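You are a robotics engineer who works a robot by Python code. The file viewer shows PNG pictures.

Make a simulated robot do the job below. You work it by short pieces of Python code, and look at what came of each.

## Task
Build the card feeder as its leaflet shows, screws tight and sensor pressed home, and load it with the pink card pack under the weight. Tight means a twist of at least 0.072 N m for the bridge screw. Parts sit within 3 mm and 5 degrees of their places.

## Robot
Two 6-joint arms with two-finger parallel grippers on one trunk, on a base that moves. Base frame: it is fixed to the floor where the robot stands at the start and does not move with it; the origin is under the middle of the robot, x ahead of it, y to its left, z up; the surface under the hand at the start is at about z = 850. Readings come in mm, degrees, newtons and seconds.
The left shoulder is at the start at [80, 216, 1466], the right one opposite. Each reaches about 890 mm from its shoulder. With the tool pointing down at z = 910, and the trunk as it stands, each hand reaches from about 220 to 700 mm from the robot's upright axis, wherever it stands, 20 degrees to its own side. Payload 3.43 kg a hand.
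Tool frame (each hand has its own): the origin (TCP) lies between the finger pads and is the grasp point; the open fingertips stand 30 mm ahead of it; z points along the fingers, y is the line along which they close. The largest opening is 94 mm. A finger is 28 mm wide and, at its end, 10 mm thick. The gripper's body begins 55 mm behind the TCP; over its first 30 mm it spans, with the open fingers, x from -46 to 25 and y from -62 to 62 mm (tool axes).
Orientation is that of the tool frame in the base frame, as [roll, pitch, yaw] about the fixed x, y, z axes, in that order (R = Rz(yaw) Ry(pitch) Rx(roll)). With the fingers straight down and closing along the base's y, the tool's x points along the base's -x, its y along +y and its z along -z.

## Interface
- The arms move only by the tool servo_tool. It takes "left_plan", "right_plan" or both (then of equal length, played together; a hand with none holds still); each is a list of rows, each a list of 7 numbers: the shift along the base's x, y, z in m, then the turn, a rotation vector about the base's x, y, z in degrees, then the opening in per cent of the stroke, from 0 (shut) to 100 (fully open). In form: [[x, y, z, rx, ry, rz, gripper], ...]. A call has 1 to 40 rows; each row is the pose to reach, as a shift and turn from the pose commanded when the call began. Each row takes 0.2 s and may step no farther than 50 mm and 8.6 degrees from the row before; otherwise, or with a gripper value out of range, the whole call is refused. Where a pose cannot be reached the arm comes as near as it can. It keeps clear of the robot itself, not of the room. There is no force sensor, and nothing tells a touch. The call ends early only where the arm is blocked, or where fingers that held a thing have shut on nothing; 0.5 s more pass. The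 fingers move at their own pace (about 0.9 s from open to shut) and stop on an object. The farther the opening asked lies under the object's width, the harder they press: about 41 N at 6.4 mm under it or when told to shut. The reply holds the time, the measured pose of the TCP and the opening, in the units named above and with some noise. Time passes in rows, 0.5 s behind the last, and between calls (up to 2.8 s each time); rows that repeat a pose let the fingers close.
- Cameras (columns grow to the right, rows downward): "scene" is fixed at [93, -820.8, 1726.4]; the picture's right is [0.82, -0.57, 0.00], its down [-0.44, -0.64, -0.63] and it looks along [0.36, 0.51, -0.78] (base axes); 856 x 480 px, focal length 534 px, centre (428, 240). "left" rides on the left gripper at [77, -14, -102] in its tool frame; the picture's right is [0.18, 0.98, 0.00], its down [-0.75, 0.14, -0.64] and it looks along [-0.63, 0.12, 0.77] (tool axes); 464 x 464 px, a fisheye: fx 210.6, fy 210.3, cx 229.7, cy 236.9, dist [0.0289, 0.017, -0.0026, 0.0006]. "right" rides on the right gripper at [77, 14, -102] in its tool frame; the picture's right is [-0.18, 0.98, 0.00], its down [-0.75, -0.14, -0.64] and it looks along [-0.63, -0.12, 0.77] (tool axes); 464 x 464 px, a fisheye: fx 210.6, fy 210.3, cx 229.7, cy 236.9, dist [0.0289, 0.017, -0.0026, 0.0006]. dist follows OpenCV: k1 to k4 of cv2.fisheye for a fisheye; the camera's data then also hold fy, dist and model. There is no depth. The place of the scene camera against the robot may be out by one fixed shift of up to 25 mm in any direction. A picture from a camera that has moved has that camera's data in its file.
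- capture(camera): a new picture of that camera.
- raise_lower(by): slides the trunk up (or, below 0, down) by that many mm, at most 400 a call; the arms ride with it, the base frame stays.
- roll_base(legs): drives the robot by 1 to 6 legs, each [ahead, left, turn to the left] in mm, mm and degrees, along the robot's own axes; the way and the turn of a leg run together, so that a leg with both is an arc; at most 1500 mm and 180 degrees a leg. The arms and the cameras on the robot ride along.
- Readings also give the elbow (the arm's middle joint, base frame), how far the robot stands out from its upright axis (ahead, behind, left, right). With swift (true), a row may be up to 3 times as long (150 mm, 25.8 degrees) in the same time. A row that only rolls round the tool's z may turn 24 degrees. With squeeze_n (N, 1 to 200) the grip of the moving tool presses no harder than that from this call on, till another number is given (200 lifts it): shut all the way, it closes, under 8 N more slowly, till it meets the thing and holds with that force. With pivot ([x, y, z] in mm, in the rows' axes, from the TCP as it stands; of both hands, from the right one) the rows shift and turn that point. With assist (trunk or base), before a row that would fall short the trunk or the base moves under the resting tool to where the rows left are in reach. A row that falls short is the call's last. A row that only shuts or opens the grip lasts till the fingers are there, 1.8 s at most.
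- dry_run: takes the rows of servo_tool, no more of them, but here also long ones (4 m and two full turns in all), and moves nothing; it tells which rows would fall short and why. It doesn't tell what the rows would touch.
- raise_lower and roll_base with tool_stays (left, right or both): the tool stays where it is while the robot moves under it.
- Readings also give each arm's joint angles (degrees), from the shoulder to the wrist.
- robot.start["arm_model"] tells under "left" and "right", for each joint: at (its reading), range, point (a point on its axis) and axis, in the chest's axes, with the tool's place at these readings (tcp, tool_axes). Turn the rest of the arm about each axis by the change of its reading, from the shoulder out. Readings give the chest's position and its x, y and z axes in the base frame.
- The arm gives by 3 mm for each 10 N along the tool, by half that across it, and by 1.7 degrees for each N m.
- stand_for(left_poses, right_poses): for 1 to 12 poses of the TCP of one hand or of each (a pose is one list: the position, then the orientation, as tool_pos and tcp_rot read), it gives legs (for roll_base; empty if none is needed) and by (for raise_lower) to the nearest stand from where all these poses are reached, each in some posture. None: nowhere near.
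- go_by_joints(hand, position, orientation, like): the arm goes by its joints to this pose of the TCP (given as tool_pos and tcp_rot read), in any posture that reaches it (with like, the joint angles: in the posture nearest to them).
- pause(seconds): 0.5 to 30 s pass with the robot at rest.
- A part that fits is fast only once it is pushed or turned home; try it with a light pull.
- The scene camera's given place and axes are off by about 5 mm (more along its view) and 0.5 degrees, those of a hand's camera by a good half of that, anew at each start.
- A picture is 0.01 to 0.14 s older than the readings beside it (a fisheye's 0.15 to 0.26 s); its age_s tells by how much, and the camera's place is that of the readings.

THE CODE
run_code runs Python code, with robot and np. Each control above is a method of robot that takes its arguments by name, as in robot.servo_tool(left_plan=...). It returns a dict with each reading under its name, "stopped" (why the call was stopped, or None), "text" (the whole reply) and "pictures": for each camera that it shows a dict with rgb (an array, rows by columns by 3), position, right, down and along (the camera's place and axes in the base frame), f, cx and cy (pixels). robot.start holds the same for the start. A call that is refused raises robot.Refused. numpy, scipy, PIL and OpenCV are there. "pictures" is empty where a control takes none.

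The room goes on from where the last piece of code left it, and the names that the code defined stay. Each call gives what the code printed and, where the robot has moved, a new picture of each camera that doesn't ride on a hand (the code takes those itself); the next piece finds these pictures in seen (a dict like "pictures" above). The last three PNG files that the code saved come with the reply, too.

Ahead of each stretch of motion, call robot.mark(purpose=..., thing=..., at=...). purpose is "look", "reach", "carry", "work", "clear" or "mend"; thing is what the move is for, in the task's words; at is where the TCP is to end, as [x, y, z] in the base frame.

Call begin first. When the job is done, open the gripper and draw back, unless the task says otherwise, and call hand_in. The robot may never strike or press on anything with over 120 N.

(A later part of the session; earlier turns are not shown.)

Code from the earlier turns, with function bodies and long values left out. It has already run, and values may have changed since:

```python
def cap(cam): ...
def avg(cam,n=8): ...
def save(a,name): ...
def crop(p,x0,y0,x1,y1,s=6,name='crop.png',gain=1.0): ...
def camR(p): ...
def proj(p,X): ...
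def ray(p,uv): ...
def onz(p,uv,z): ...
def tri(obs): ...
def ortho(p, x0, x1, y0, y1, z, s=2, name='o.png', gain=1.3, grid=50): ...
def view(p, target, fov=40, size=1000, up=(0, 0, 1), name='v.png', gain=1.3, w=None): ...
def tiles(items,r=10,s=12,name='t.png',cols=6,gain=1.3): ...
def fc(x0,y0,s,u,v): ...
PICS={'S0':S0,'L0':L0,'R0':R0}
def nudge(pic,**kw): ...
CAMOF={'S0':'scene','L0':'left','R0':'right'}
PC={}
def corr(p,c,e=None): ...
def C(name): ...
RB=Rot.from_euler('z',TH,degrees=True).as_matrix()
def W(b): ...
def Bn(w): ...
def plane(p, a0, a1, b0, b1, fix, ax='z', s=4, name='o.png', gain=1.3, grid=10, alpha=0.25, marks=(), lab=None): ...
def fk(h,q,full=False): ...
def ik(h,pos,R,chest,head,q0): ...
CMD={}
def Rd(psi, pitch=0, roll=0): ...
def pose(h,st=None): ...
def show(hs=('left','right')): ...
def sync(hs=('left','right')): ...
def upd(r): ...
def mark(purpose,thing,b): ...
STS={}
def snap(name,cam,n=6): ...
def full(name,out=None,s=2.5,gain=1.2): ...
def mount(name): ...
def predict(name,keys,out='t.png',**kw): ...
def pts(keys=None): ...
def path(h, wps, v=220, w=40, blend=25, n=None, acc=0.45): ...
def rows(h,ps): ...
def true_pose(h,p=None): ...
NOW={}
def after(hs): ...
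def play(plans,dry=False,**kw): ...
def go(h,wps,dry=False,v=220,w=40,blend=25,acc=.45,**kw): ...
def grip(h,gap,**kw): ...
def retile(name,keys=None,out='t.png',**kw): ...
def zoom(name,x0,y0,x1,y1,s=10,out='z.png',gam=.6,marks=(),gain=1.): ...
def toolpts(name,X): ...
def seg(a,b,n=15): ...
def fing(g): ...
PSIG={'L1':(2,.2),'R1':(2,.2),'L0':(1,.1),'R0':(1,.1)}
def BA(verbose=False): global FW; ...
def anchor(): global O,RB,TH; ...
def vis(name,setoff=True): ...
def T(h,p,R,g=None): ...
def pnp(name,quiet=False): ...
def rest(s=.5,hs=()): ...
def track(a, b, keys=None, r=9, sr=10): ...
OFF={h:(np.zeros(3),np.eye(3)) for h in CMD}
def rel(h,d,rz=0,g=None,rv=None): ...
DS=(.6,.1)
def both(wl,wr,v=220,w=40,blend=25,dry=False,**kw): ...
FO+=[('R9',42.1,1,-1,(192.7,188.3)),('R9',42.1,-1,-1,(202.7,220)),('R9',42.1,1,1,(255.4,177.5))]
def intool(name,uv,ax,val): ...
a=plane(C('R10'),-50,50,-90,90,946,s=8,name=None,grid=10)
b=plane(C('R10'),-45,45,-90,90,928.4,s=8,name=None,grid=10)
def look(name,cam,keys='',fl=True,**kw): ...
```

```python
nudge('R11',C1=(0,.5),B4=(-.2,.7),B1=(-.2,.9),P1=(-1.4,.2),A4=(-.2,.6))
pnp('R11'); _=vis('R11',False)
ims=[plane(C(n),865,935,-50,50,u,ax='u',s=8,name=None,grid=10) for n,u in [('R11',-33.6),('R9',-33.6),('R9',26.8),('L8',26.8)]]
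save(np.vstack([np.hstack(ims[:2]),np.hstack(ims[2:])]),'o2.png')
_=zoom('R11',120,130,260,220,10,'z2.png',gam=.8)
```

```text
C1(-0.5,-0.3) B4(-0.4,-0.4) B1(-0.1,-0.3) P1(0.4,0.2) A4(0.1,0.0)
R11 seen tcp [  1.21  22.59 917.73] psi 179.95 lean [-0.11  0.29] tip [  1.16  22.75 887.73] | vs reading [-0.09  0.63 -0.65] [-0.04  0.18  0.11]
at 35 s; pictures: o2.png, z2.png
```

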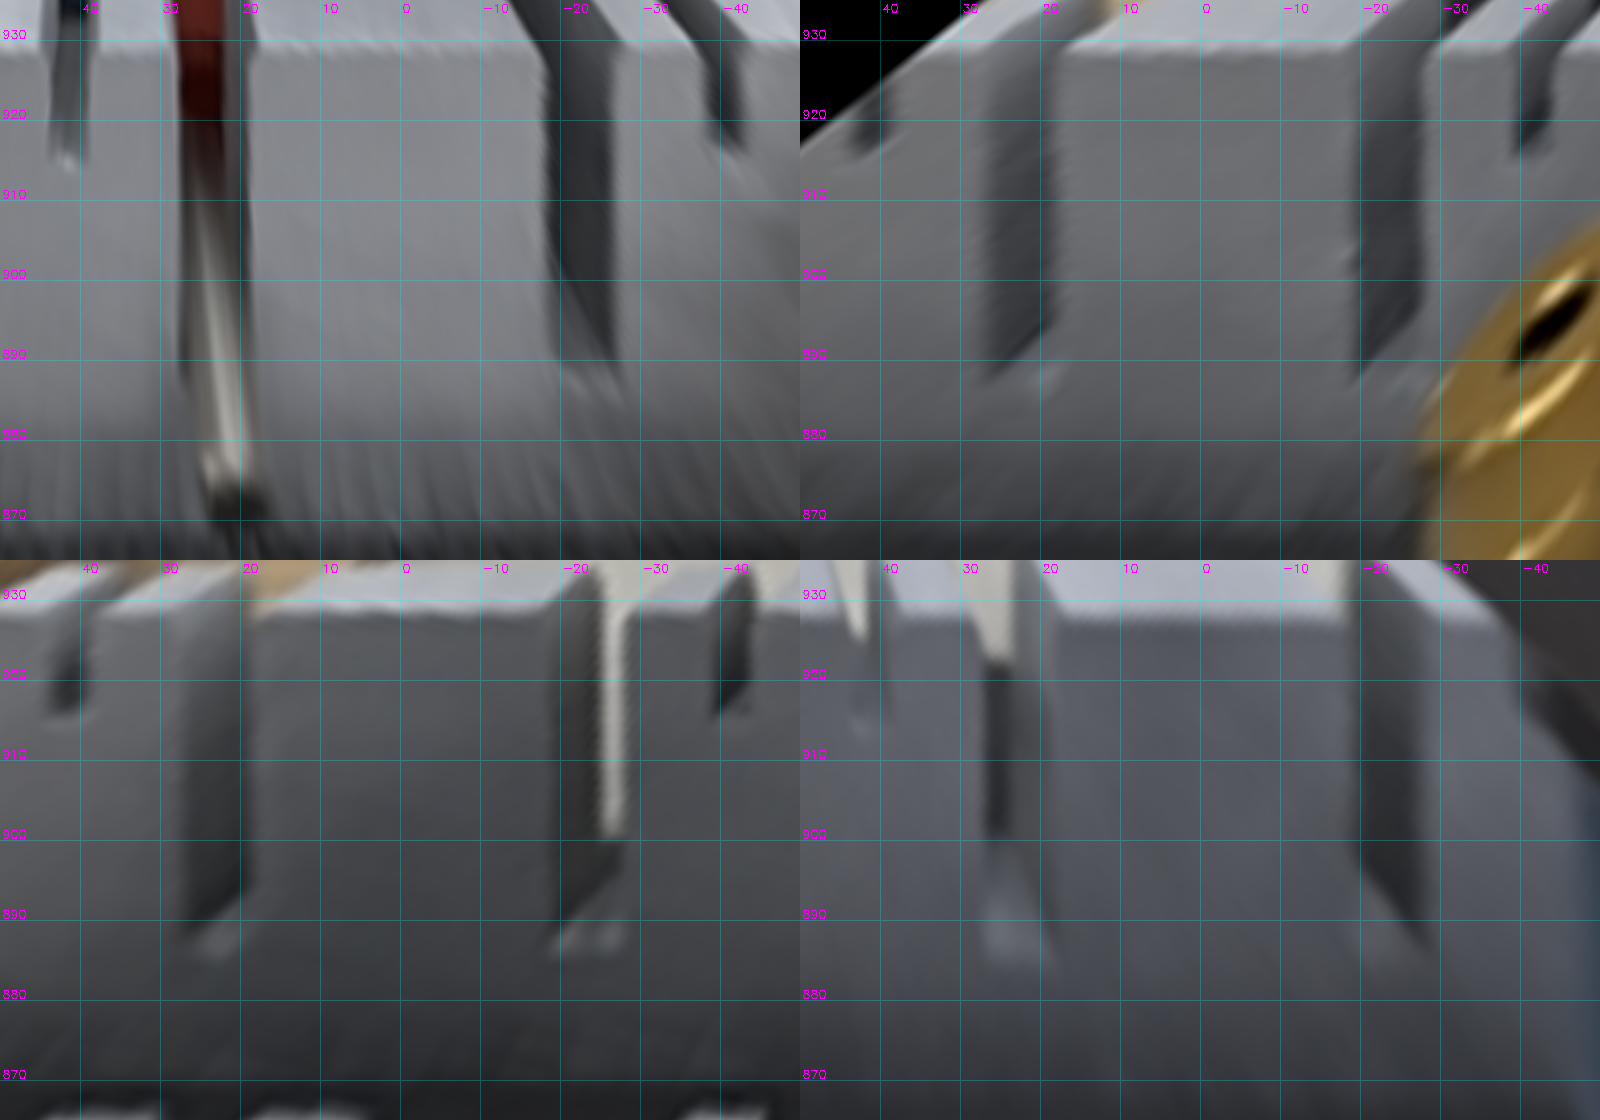

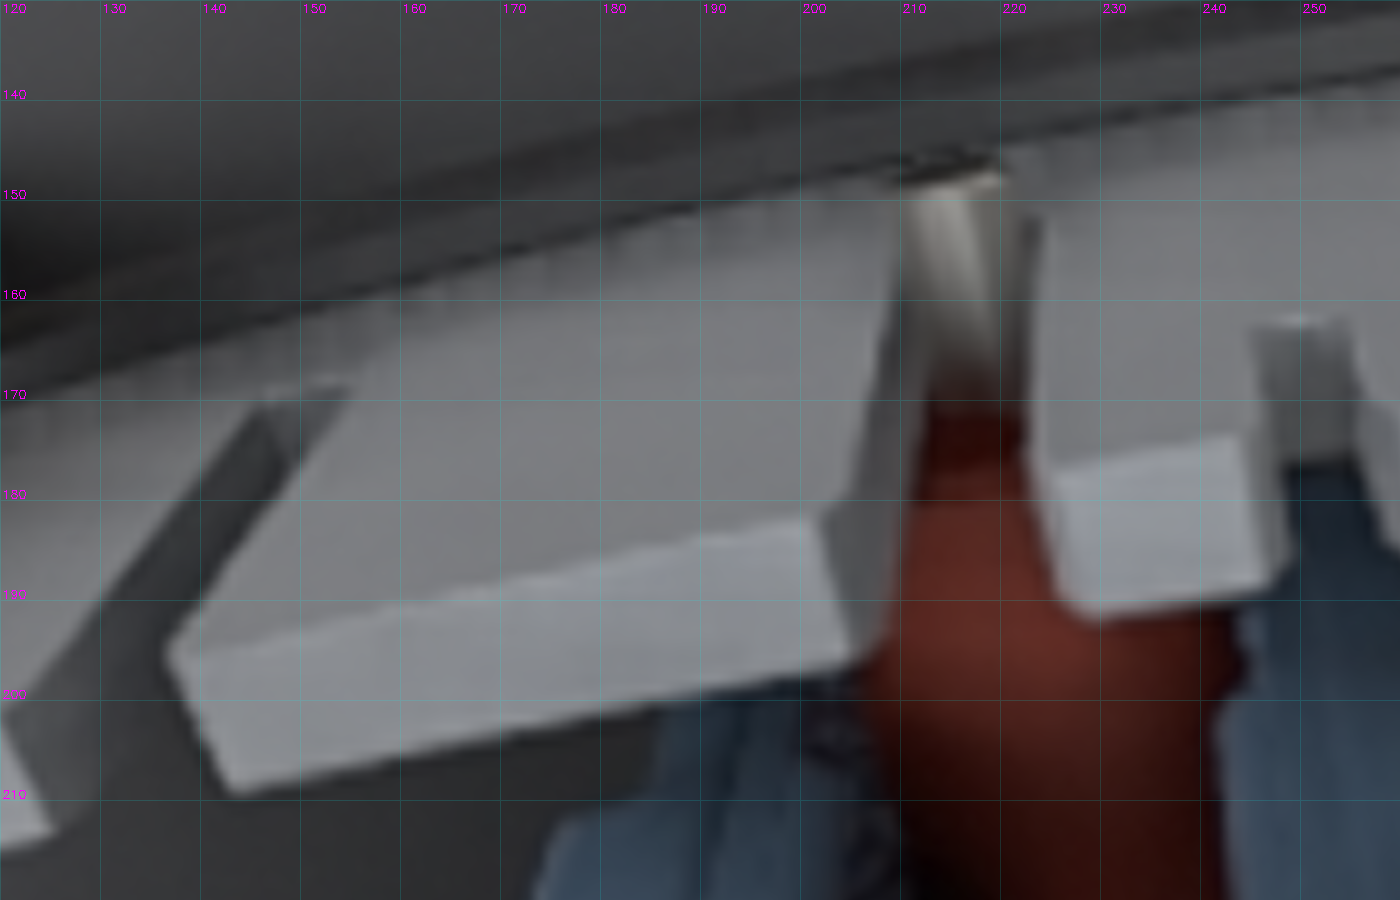

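```python
mark('clear','roller',[1,23,980])
go('right',[rel('right',[0,0,5.5],g=37)])
OFF['right']=(np.array([-1,.3,1.3]),np.eye(3))
mark('reach','roller',[-40,-230,895.5])
go('right',[T('right',[1,22.5,978],Rd(180)),T('right',[-5,-110,978],Rd(180)),T('right',[-40,-230,945],Rd(180)),T('right',[-40,-230,895.5],Rd(180))],v=190,blend=20)
rest(hs=['right'])
look('R12','right','C1 C4 B4 P1 S1 S2')
```

```text
right cmd [  2.25  21.26 915.97] is [  2.16  21.   916.8 ] err [-0.08 -0.26  0.84] [0.25 0.05 0.1 ] read [  2.41  21.29 917.56] gap 37.5 q [-10.7   8.7   0.   89.6   0.4 -98.3  11.1]
t 35.7 stopped None chest [30.4, -60.4, 1465.3]
right cmd [ -39.  -230.3  894.2] is [ -39.67 -231.13  895.87] err [-0.67 -0.83  1.67] [-0.18  0.13 -0.09] read [ -40.   -231.75  895.46] gap 37.5 q [ 25.6   7.2   0.   87.6  -0.1 -94.9 -25.3]
t 38.6 stopped None chest [30.5, -60.3, 1465.4]
right cmd [ -39.  -230.3  894.2] is [ -39.71 -230.99  896.08] err [-0.71 -0.69  1.88] [-0.2   0.12 -0.09] read [ -39.96 -231.53  895.66] gap 37.5 q [ 25.6   7.2   0.   87.7  -0.1 -94.9 -25.3]
t 39.1 stopped None chest [30.5, -60.3, 1465.4]
at 39 s; pictures: scene, R12.png, t_R12.png
```

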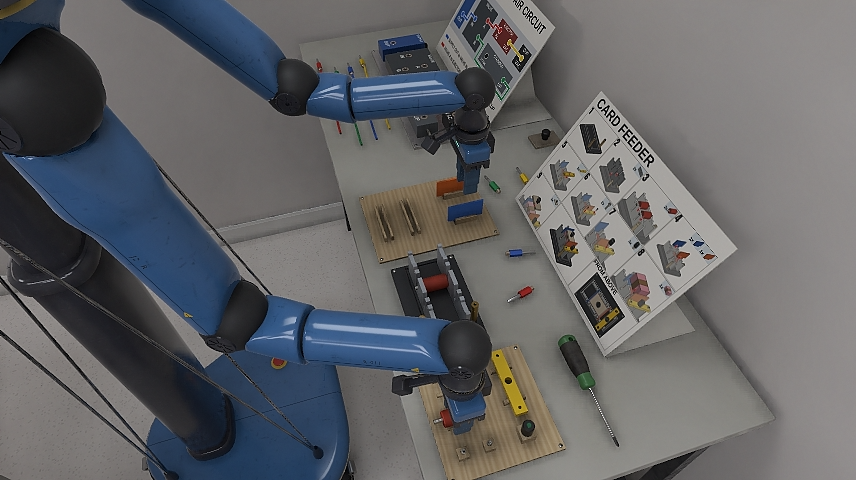

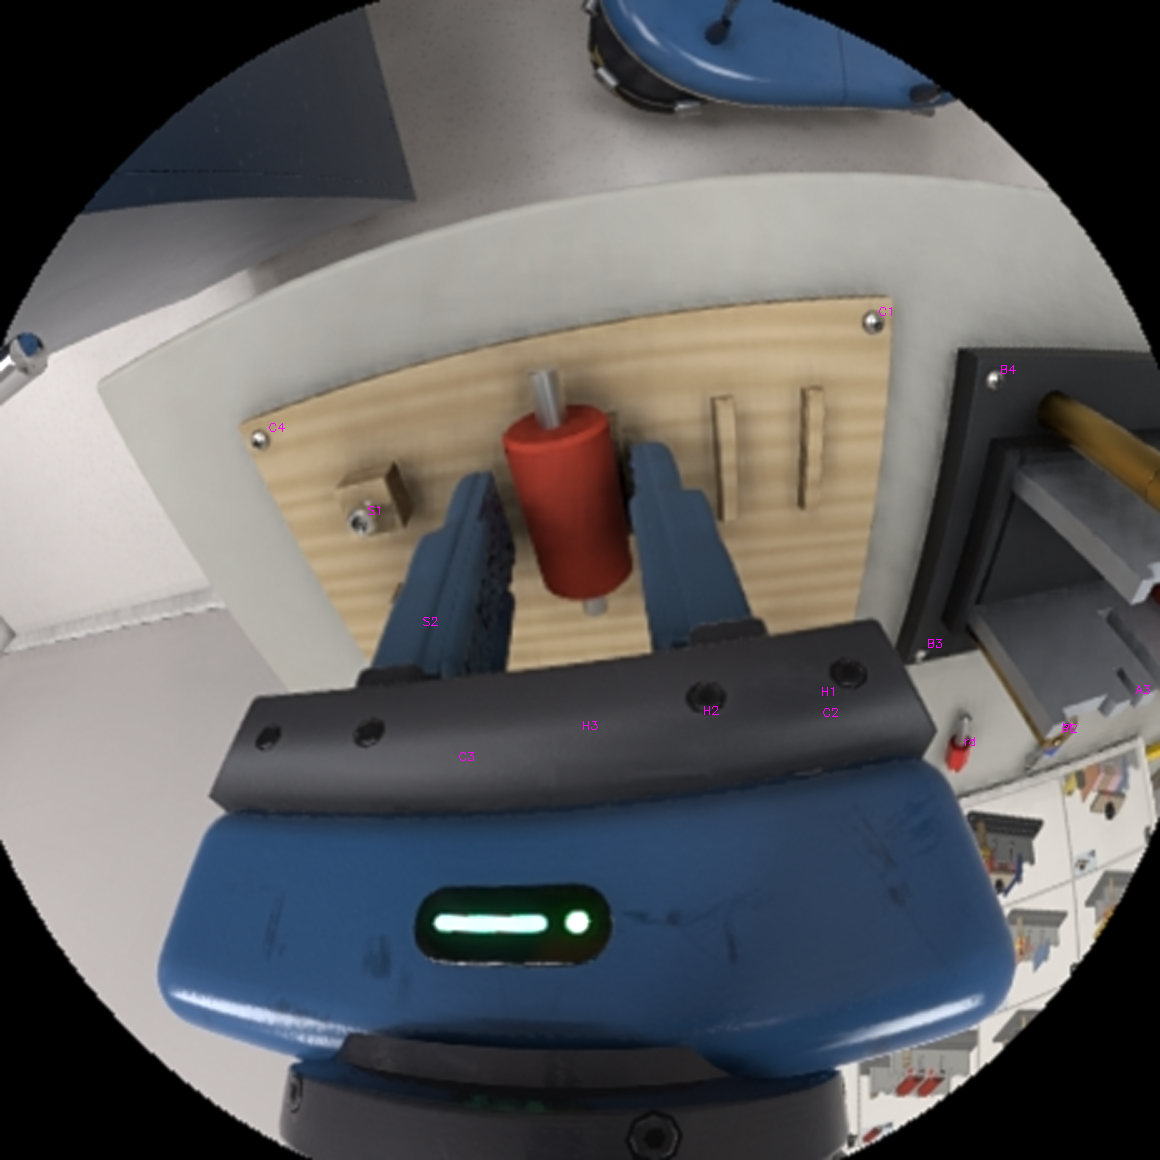

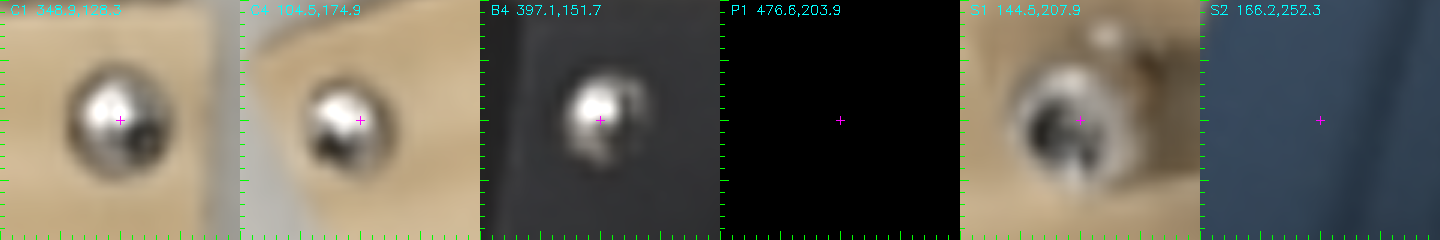

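```python
nudge('R12',C1=(0,.2),C4=(-.9,.5),B4=(.6,-.2),P1=None,S1=(-.7,.6),S2=None)
grip('right',0)
mark('carry','roller',[.7,-23,918])
go('right',[T('right',[-40,-230,940],Rd(180)),T('right',[-20,-135,982],Rd(180)),T('right',[.8,-23.2,982],Rd(180)),T('right',[.8,-23.2,968],Rd(180))],v=180,blend=25)
rest(hs=['right'])
look('R13','right','C1 B4 B1 P1 A4 H1 H2 H3 S1 S2 C4')
```

```text
right cmd [ -39.  -230.3  894.2] is [ -40.08 -229.96  895.87] err [-1.08  0.34  1.67] [-0.06  0.16 -0.15] read [ -40.16 -229.92  895.36] gap 26.2 q [ 25.6   7.    0.   87.8  -0.1 -94.9 -25.3]
t 39.8 stopped None chest [30.5, -60.3, 1465.4]
right cmd [  1.8 -23.5 966.7] is [ -0.41 -23.9  968.67] err [-2.21 -0.4   1.97] [ 0.01  0.11 -0.13] read [  0.24 -23.74 966.86] gap 26.2 q [  -4.7    8.5    0.    99.     0.  -107.6    5. ]
t 42.3 stopped None chest [30.3, -60.6, 1465.4]
right cmd [  1.8 -23.5 966.7] is [ -0.34 -23.8  968.7 ] err [-2.14 -0.3   2.  ] [-0.01  0.13 -0.13] read [  0.21 -23.65 966.86] gap 26.2 q [  -4.7    8.5    0.    99.     0.  -107.7    5. ]
t 42.8 stopped None chest [30.5, -60.4, 1465.4]
at 43 s; pictures: scene, R13.png, t_R13.png
```

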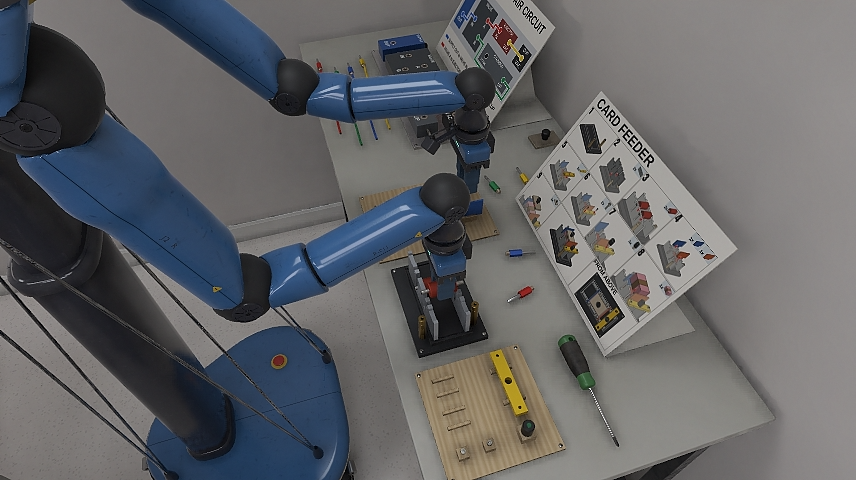

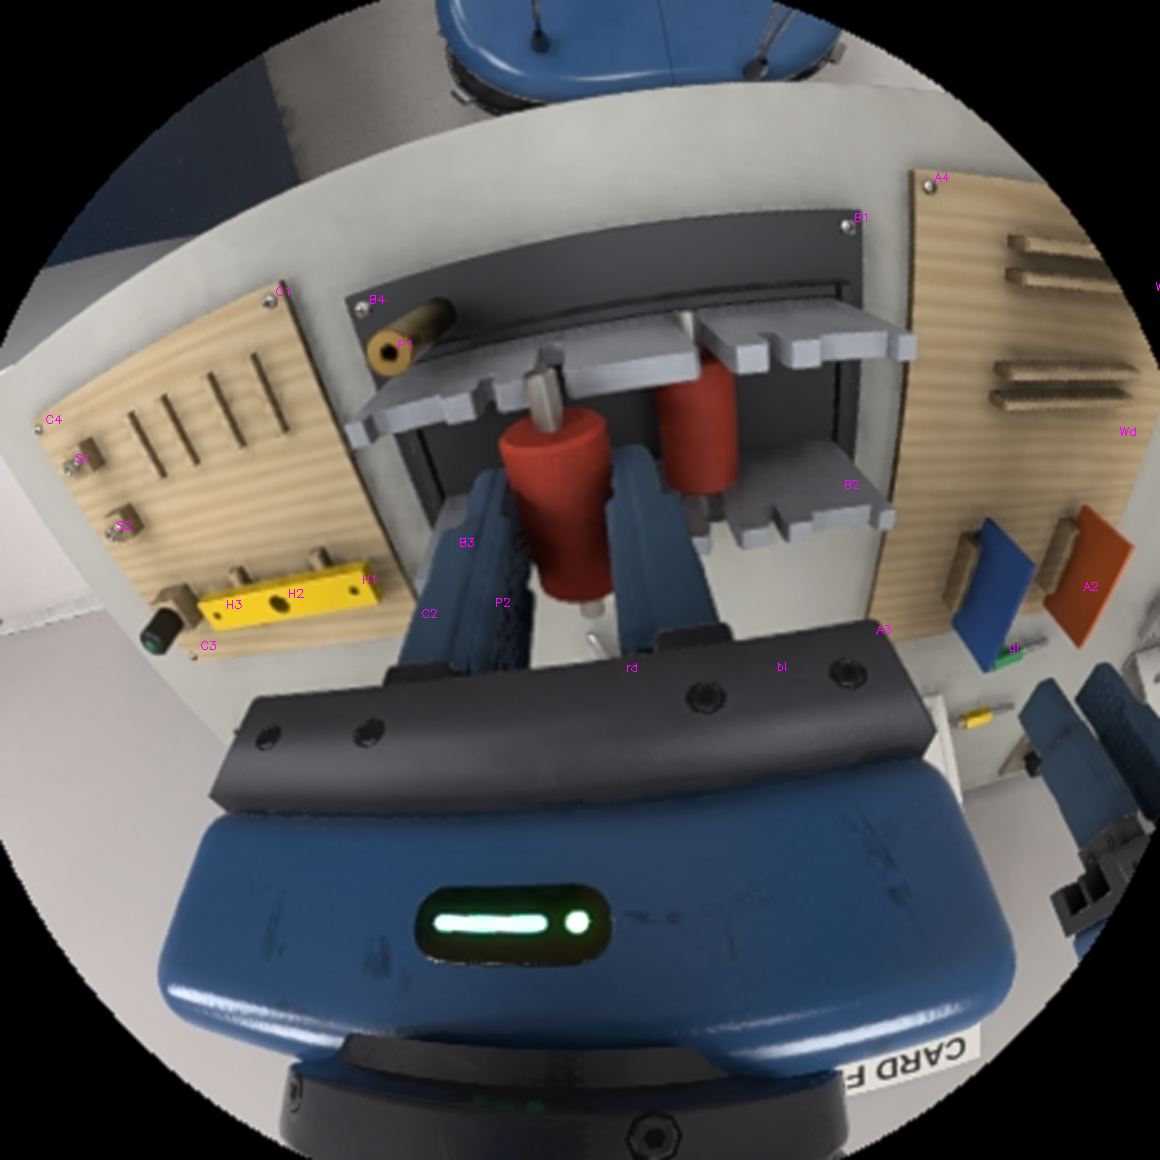

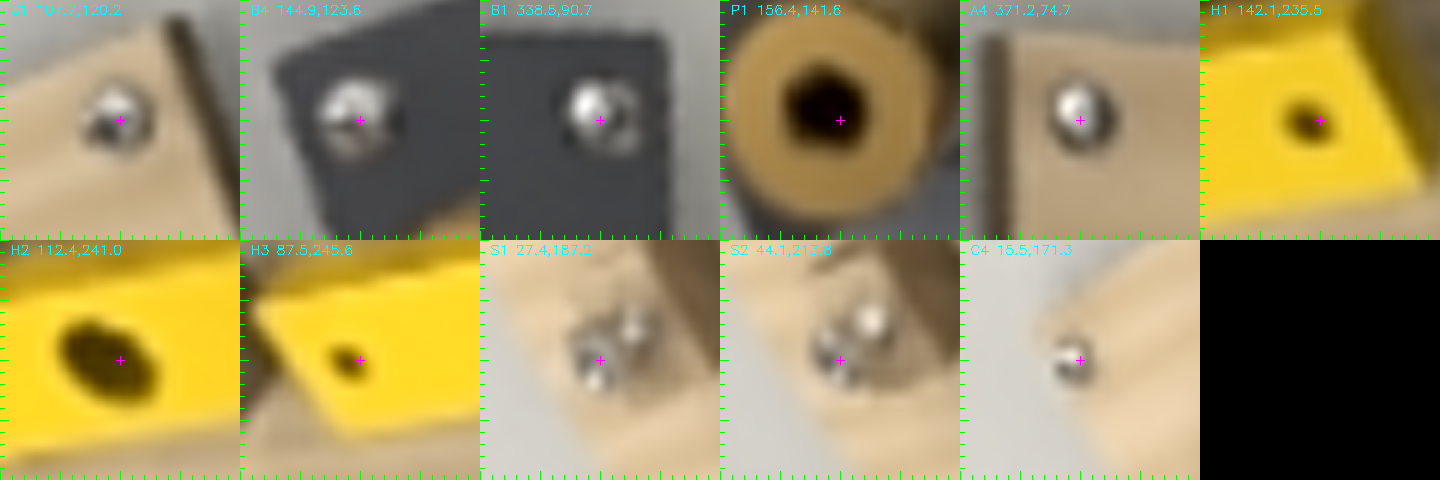

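```python
nudge('R13',C1=(-.2,-.2),B4=(-.2,-.3),B1=(.1,-.4),P1=(-1.1,-.8),A4=(.2,-.4),H1=(-1,.2),H2=(-1,.2),H3=(-.9,.2),S1=(-.4,0),S2=(-.3,0),C4=(-.5,0))
import time; t0=time.time(); BA(); print(time.time()-t0); pts('B1 B2 B3 B4 P1 P2 S1 S2 H1 H2 H3')
for n in ['R9','R10','R11','R12','R13']: _=vis(n,n=='R13')
a=plane(C('R13'),-50,50,-90,90,943,s=8,name=None,grid=10)
b=plane(C('R13'),-45,45,-90,90,928.4,s=8,name=None,grid=10); save(np.vstack([a,b]),'o2.png')
a=plane(C('R13'),-50,50,-10,60,892,s=10,name='o1.png',grid=10)
```

```text
cost 57.29781733555578 335 FW [ 0.86 -0.14 13.62 30.  ] [0.18 0.36 0.19 0.3 ]
scene [  8.3  -14.67 -10.34   0.85  -0.19   0.13] [2.27 2.15 1.8  0.11 0.12 0.09] 
left [ 1.04  3.61  4.9  -0.05 -0.1  -0.28] [0.26 0.53 0.68 0.11 0.08 0.07] [-5.61  2.12  1.44]
right [ 1.12  2.49  1.6  -0.05 -0.1   0.11] [0.24 0.53 0.66 0.11 0.07 0.07] [-3.09  0.55 -0.37]
4.7319135665893555
B1 [-60.87  95.33 861.7 ]; B2 [ 61.16  95.06 861.7 ]; B3 [ 60.88 -95.72 861.71]; B4 [-60.75 -95.15 861.7 ]; P1 [-49.74 -65.8  923.57]; P2 [ 50.34 -65.57 923.56]; S1 [ -49.81 -290.07  873.75]; S2 [  -4.75 -290.54  873.75]; H1 [  65.12 -150.03  872.93]; H2 [  65.33 -200.07  872.92]; H3 [  65.18 -250.21  872.91]; 
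R9 seen tcp [ -41.09 -168.96  936.16] psi 180.15 lean [-0.06 -0.23] tip [ -41.12 -169.08  906.16] | vs reading [ 0.08 -0.17 -0.37] [ 0.01 -0.02 -0.04]
R10 seen tcp [  0.18  23.9  970.61] psi 179.75 lean [-0.08  0.29] tip [  0.14  24.05 940.61] | vs reading [-1.24 -0.66 -0.5 ] [ 0.    0.09 -0.02]
R11 seen tcp [  1.21  22.28 918.22] psi 179.89 lean [-0.03  0.33] tip [  1.19  22.46 888.22] | vs reading [-0.13  0.33 -0.02] [-0.01  0.08  0.07]
R12 seen tcp [ -39.5  -230.76  895.5 ] psi 179.86 lean [-0.13 -0.17] tip [ -39.56 -230.85  865.5 ] | vs reading [ 0.18  0.22 -0.45] [ 0.03 -0.   -0.04]
R13 seen tcp [  0.32 -23.8  968.57] psi 179.88 lean [-0.11 -0.01] tip [  0.26 -23.81 938.57] | vs reading [ 0.66 -0.   -0.13] [-0.   -0.02  0.  ]
at 43 s; pictures: o2.png, o1.png
```

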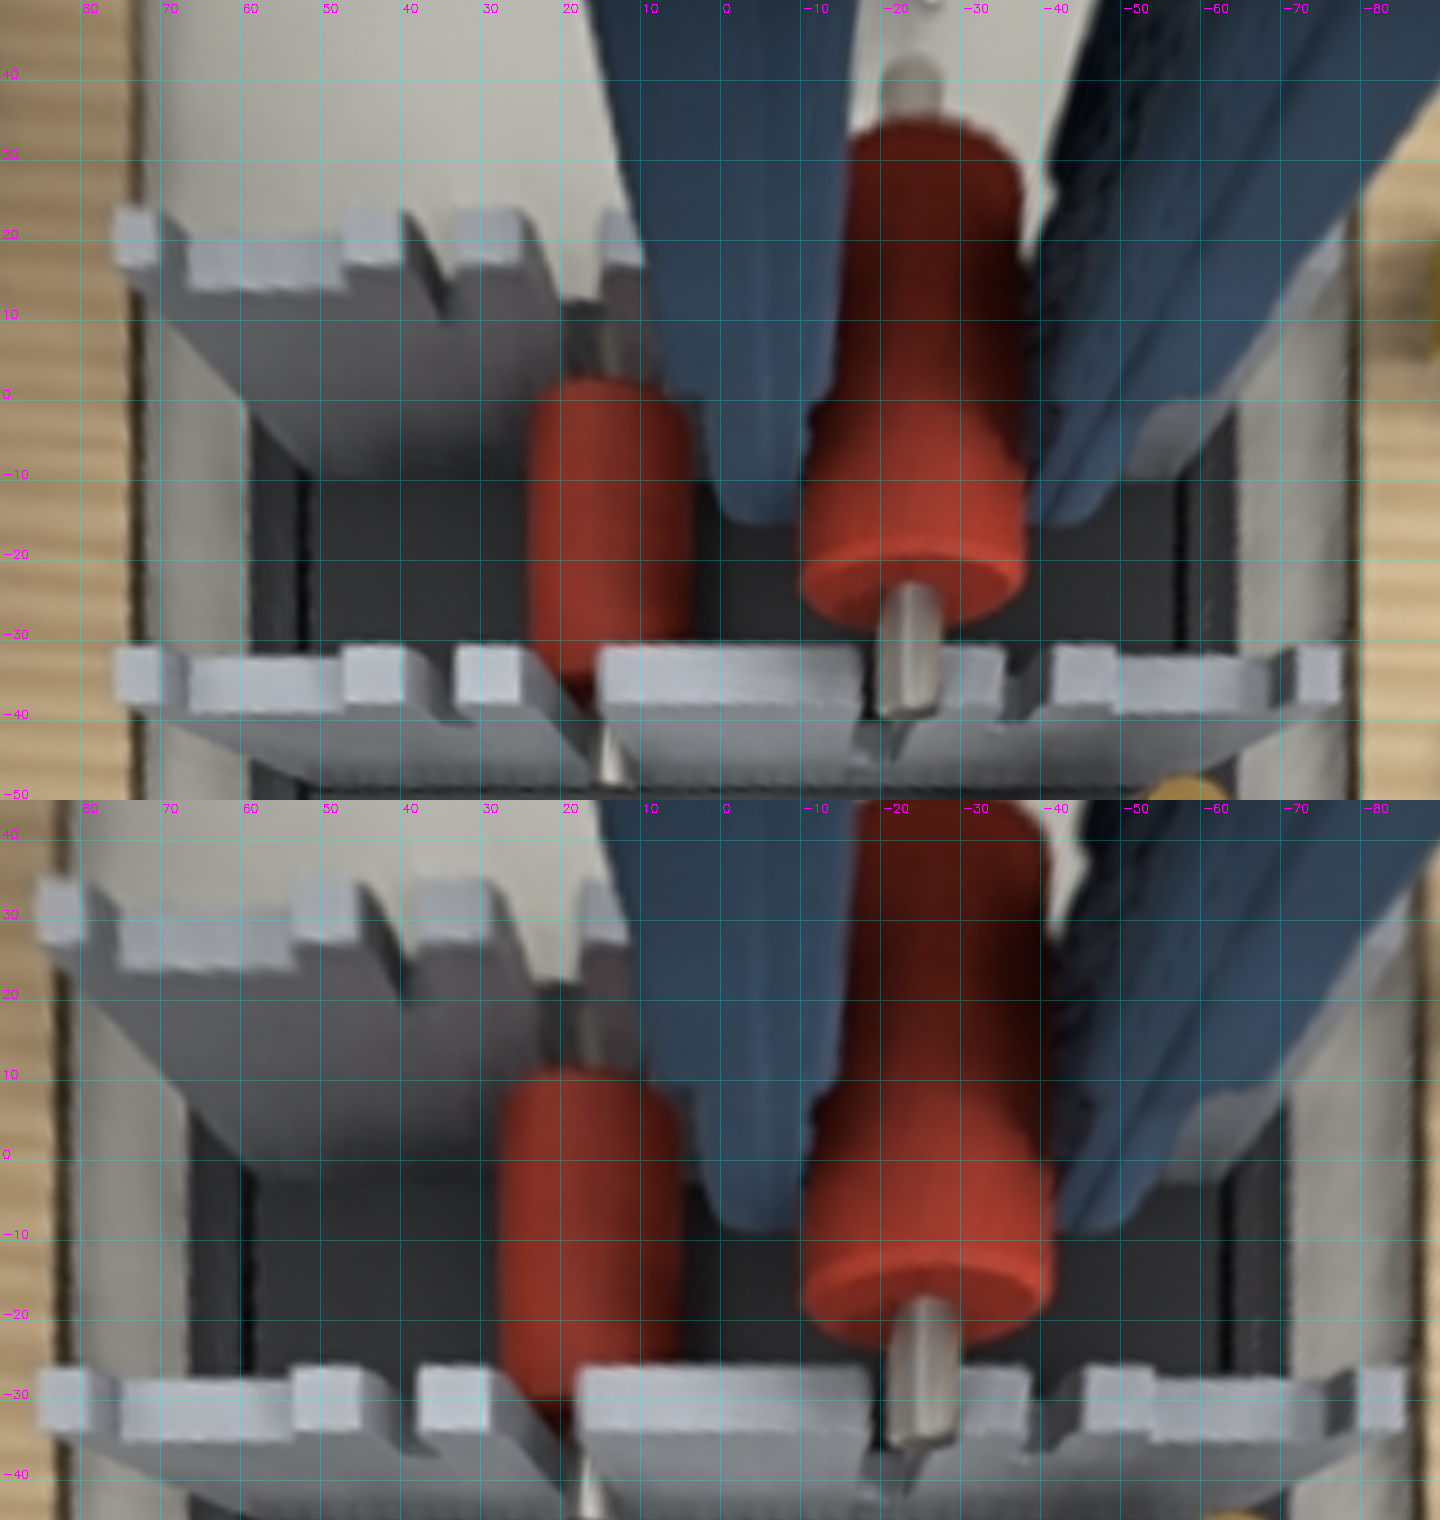

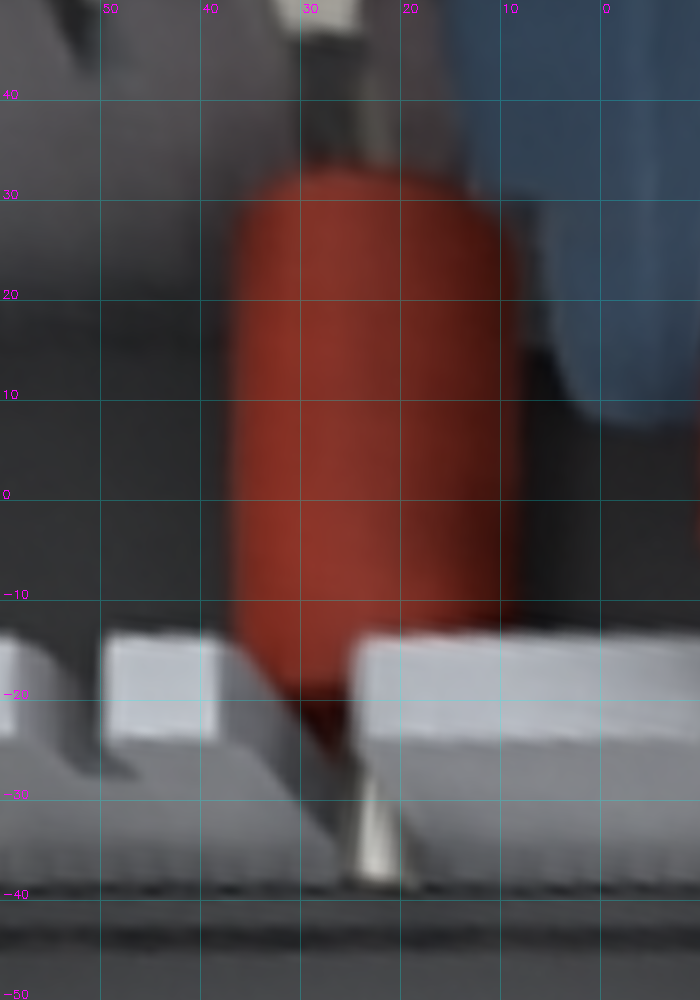

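```python
go('right',[rel('right',[-.3,.6,-4]),rel('right',[-.3,.6,-51.8])],v=70)
print('z',NOW['right'][0][2]); assert NOW['right'][0][2]<921
mark('clear','roller',[1,-23,980])
go('right',[rel('right',[0,0,.5],g=35)])
OFF['right']=(np.array([-1.2,0,1.6]),np.eye(3))
mark('reach','bridge',[65.2,-256,890])
go('right',[T('right',[0,-23.2,980],Rd(180)),T('right',[40,-150,980],Rd(225),40),T('right',[65.2,-256,960],Rd(270))],v=190,blend=20)
rest(hs=['right'])
look('R14','right','C1 C2 C3 C4 H1 H2 H3 S1 S2')
snap('S14','scene'); crop(PICS['S14'],370,160,520,370,6,'c1.png',1.4)
```

```text
right cmd [  1.5 -22.9 914.9] is [  0.32 -23.01 917.8 ] err [-1.18 -0.11  2.9 ] [-0.19  0.21 -0.15] read [  0.76 -21.38 916.66] gap 26.2 q [ -5.    7.7   0.   90.9  -0.1 -98.7   5.3]
t 44.1 stopped None chest [30.3, -60.3, 1465.5]
z 917.799057094542
right cmd [  1.5 -22.9 915.4] is [  0.51 -22.86 917.45] err [-0.99  0.04  2.05] [-0.18  0.22 -0.13] read [  0.95 -21.32 916.36] gap 35.4 q [ -5.    7.7   0.   90.9  -0.1 -98.7   5.3]
t 45.1 stopped None chest [30.4, -60.2, 1465.4]
right cmd [  66.4 -256.   958.4] is [  67.82 -256.22  961.04] err [ 1.42 -0.22  2.64] [ 0.2  -0.13  0.24] read [  65.54 -254.91  958.66] gap 40.2 q [  23.1   25.4    0.    73.2    0.1  -98.6 -113.2]
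t 48.6 stopped None chest [30.4, -60.5, 1465.4]
right cmd [  66.4 -256.   958.4] is [  66.79 -255.52  960.56] err [0.39 0.48 2.16] [ 0.12 -0.04  0.11] read [  65.39 -254.43  958.66] gap 40.2 q [  23.1   25.3    0.    73.3    0.1  -98.6 -113. ]
t 49.1 stopped None chest [30.4, -60.4, 1465.4]
at 49 s; pictures: scene, R14.png, t_R14.png, c1.png
```

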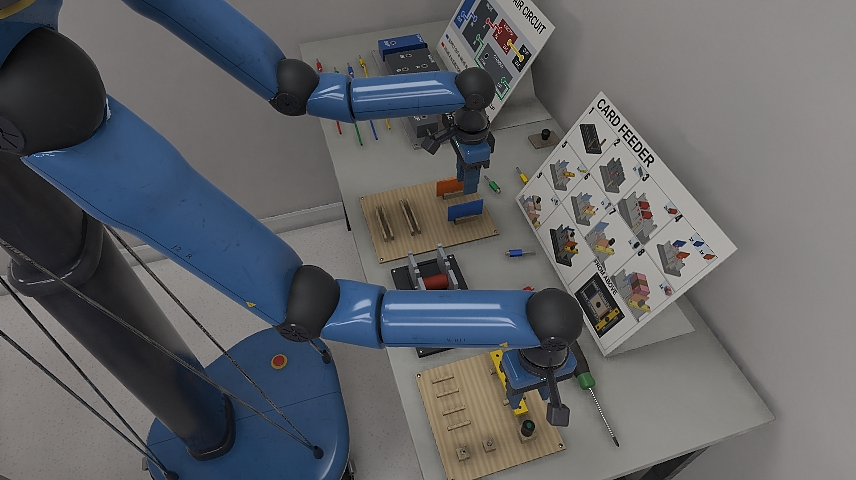

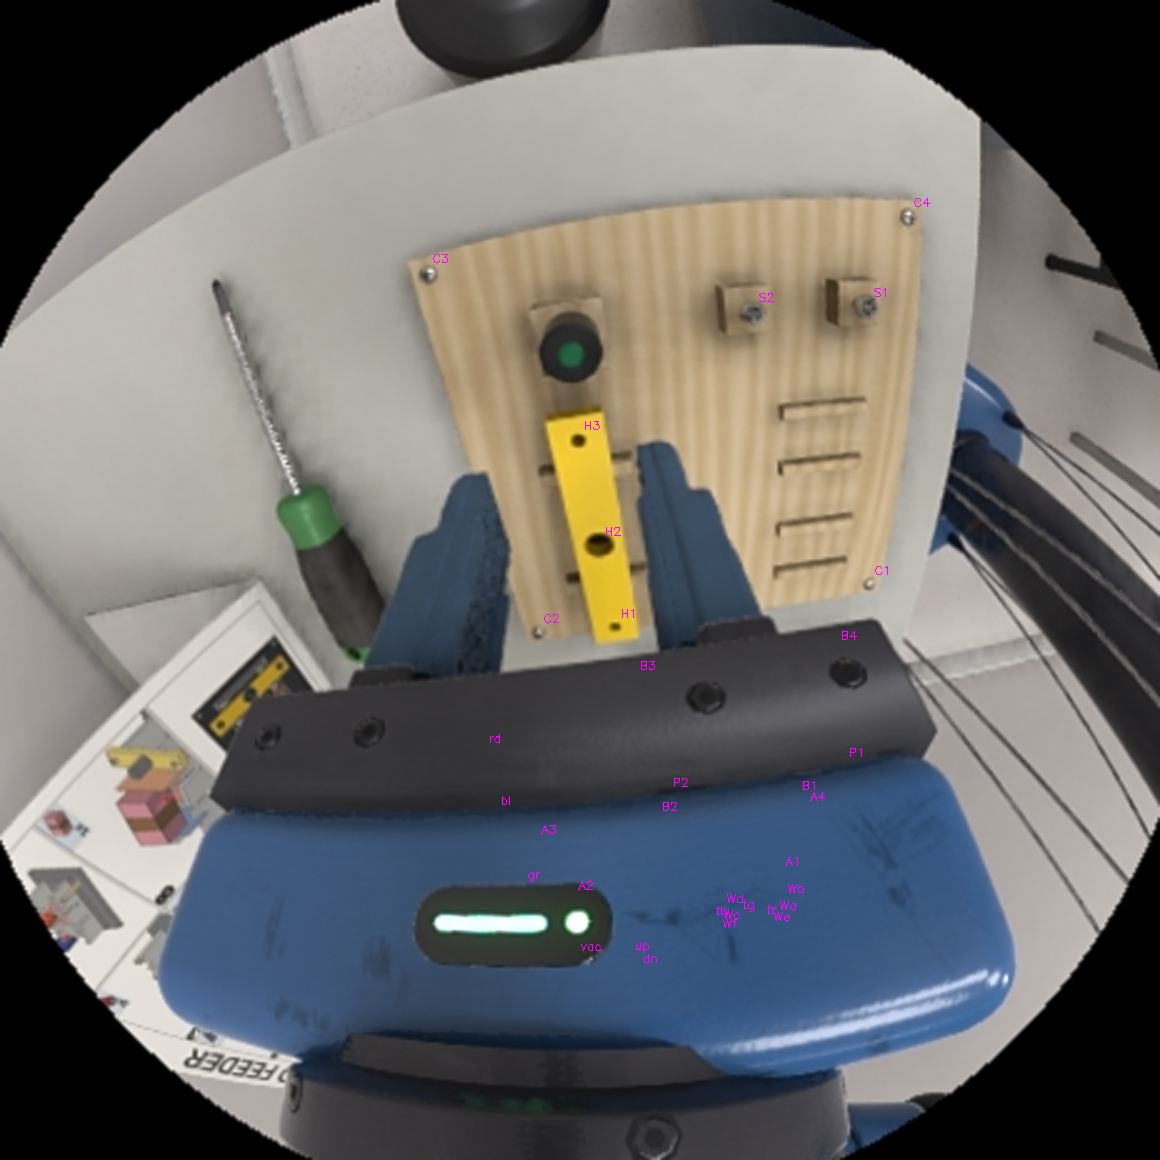

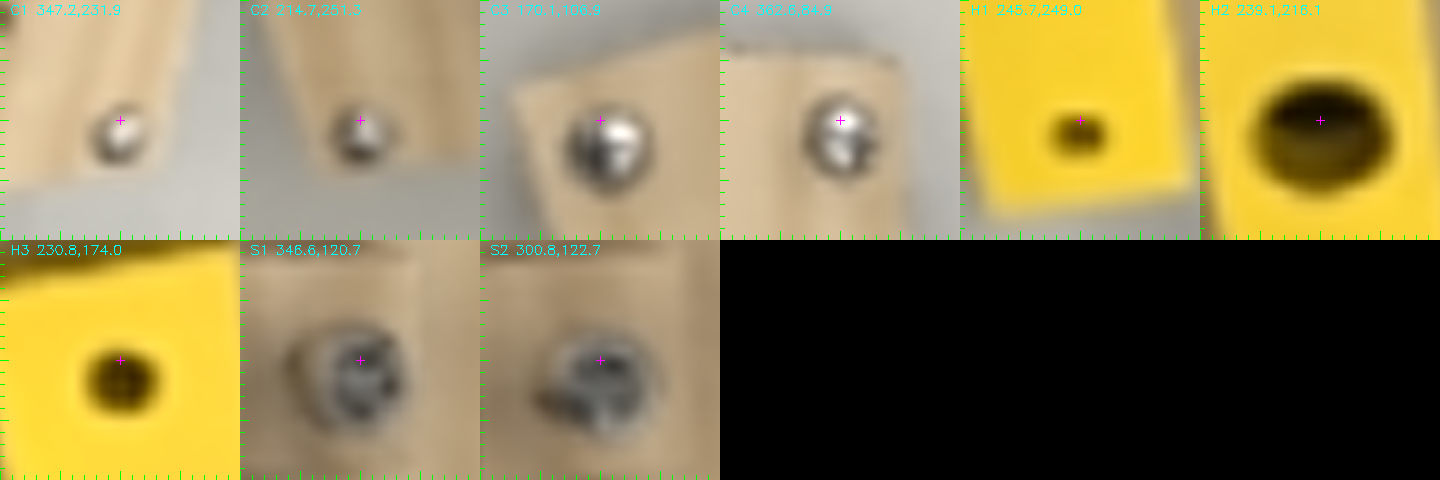

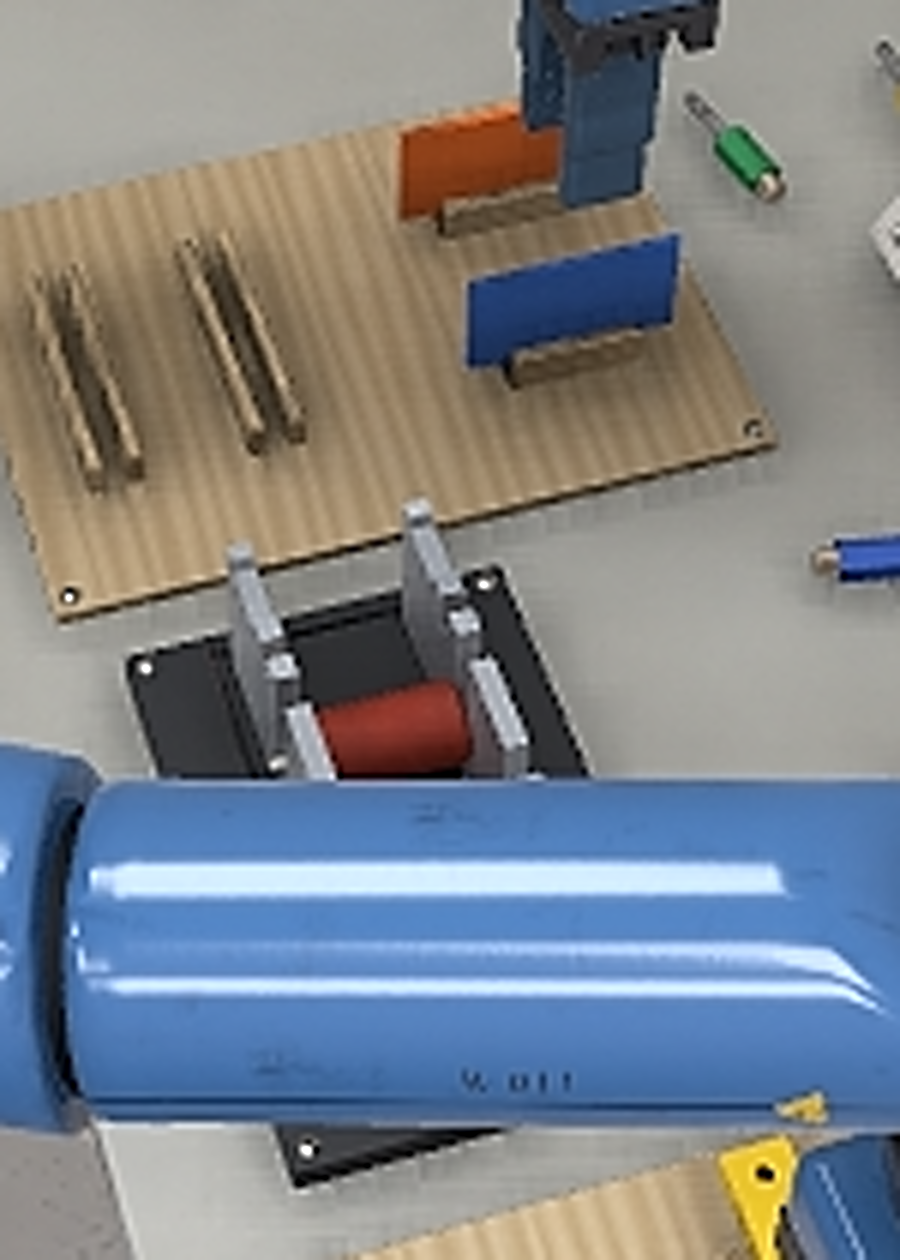

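```python
nudge('R14',C1=(-.1,1.2),C2=(.2,1.3),C3=(.8,2.4),C4=(.1,1.4),H1=(-.1,1.3),H2=(.2,1.4),H3=(.2,1.8),S1=(.3,1.8),S2=(.5,2.2))
BA(); pts('B1 B2 B3 B4 P1 P2 S1 S2 H1 H2 H3'); _=vis('R14'); _=vis('L9')
a=plane(C('L9'),75,175,175,300,915,s=7,name=None,grid=10)
b=plane(C('L3c'),75,175,175,300,915,s=7,name=None,grid=10)
c=plane(C('R10'),75,175,175,300,915,s=7,name=None,grid=10)
d=plane(C('S1'),75,175,175,300,915,s=7,name=None,grid=10)
save(np.vstack([np.hstack([a,b]),np.hstack([c,d])]),'o1.png')
ims=[plane(C(n),845,930,75,175,v,ax='v',s=6,name=None,grid=10) for n,v in [('R10',188),('L3c',192),('S1',188),('R10',268),('L9',268),('S1',268)]]
save(np.vstack([np.hstack(ims[:3]),np.hstack(ims[3:])]),'o2.png')
```

```text
cost 60.222159394802674 353 FW [ 0.91 -0.08 13.65 30.  ] [0.18 0.36 0.19 0.3 ]
scene [  8.16 -13.77  -8.61   0.91  -0.2    0.12] [2.22 2.05 1.58 0.1  0.12 0.09] 
left [ 1.1   3.63  4.69 -0.05 -0.09 -0.27] [0.25 0.52 0.66 0.11 0.08 0.07] [-5.49  2.16  1.27]
right [ 1.36  2.56  1.5   0.01 -0.11  0.11] [0.23 0.51 0.64 0.1  0.07 0.07] [-3.13  0.79 -0.5 ]
B1 [-60.93  95.53 861.98]; B2 [ 61.02  95.26 861.99]; B3 [ 60.67 -95.27 861.99]; B4 [-60.82 -94.81 861.98]; P1 [-49.75 -65.49 923.78]; P2 [ 50.16 -65.2  923.76]; S1 [ -50.03 -289.47  874.29]; S2 [  -5.1  -289.73  874.29]; H1 [  64.96 -149.54  873.17]; H2 [  65.06 -199.52  873.17]; H3 [  64.93 -249.51  873.16]; 
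R14 seen tcp [  66.69 -256.21  960.23] psi 270.13 lean [0.04 0.06] tip [  66.71 -256.18  930.23] | vs reading [-0.1  -0.69 -0.33] [-0.07 -0.01  0.02]
L9 seen tcp [125.69 197.14 985.03] psi 179.88 lean [-0.2  0. ] tip [125.59 197.14 955.03] | vs reading [ 0.46  0.03 -0.04] [ 0.01 -0.04 -0.02]
at 49 s; pictures: o1.png, o2.png
```

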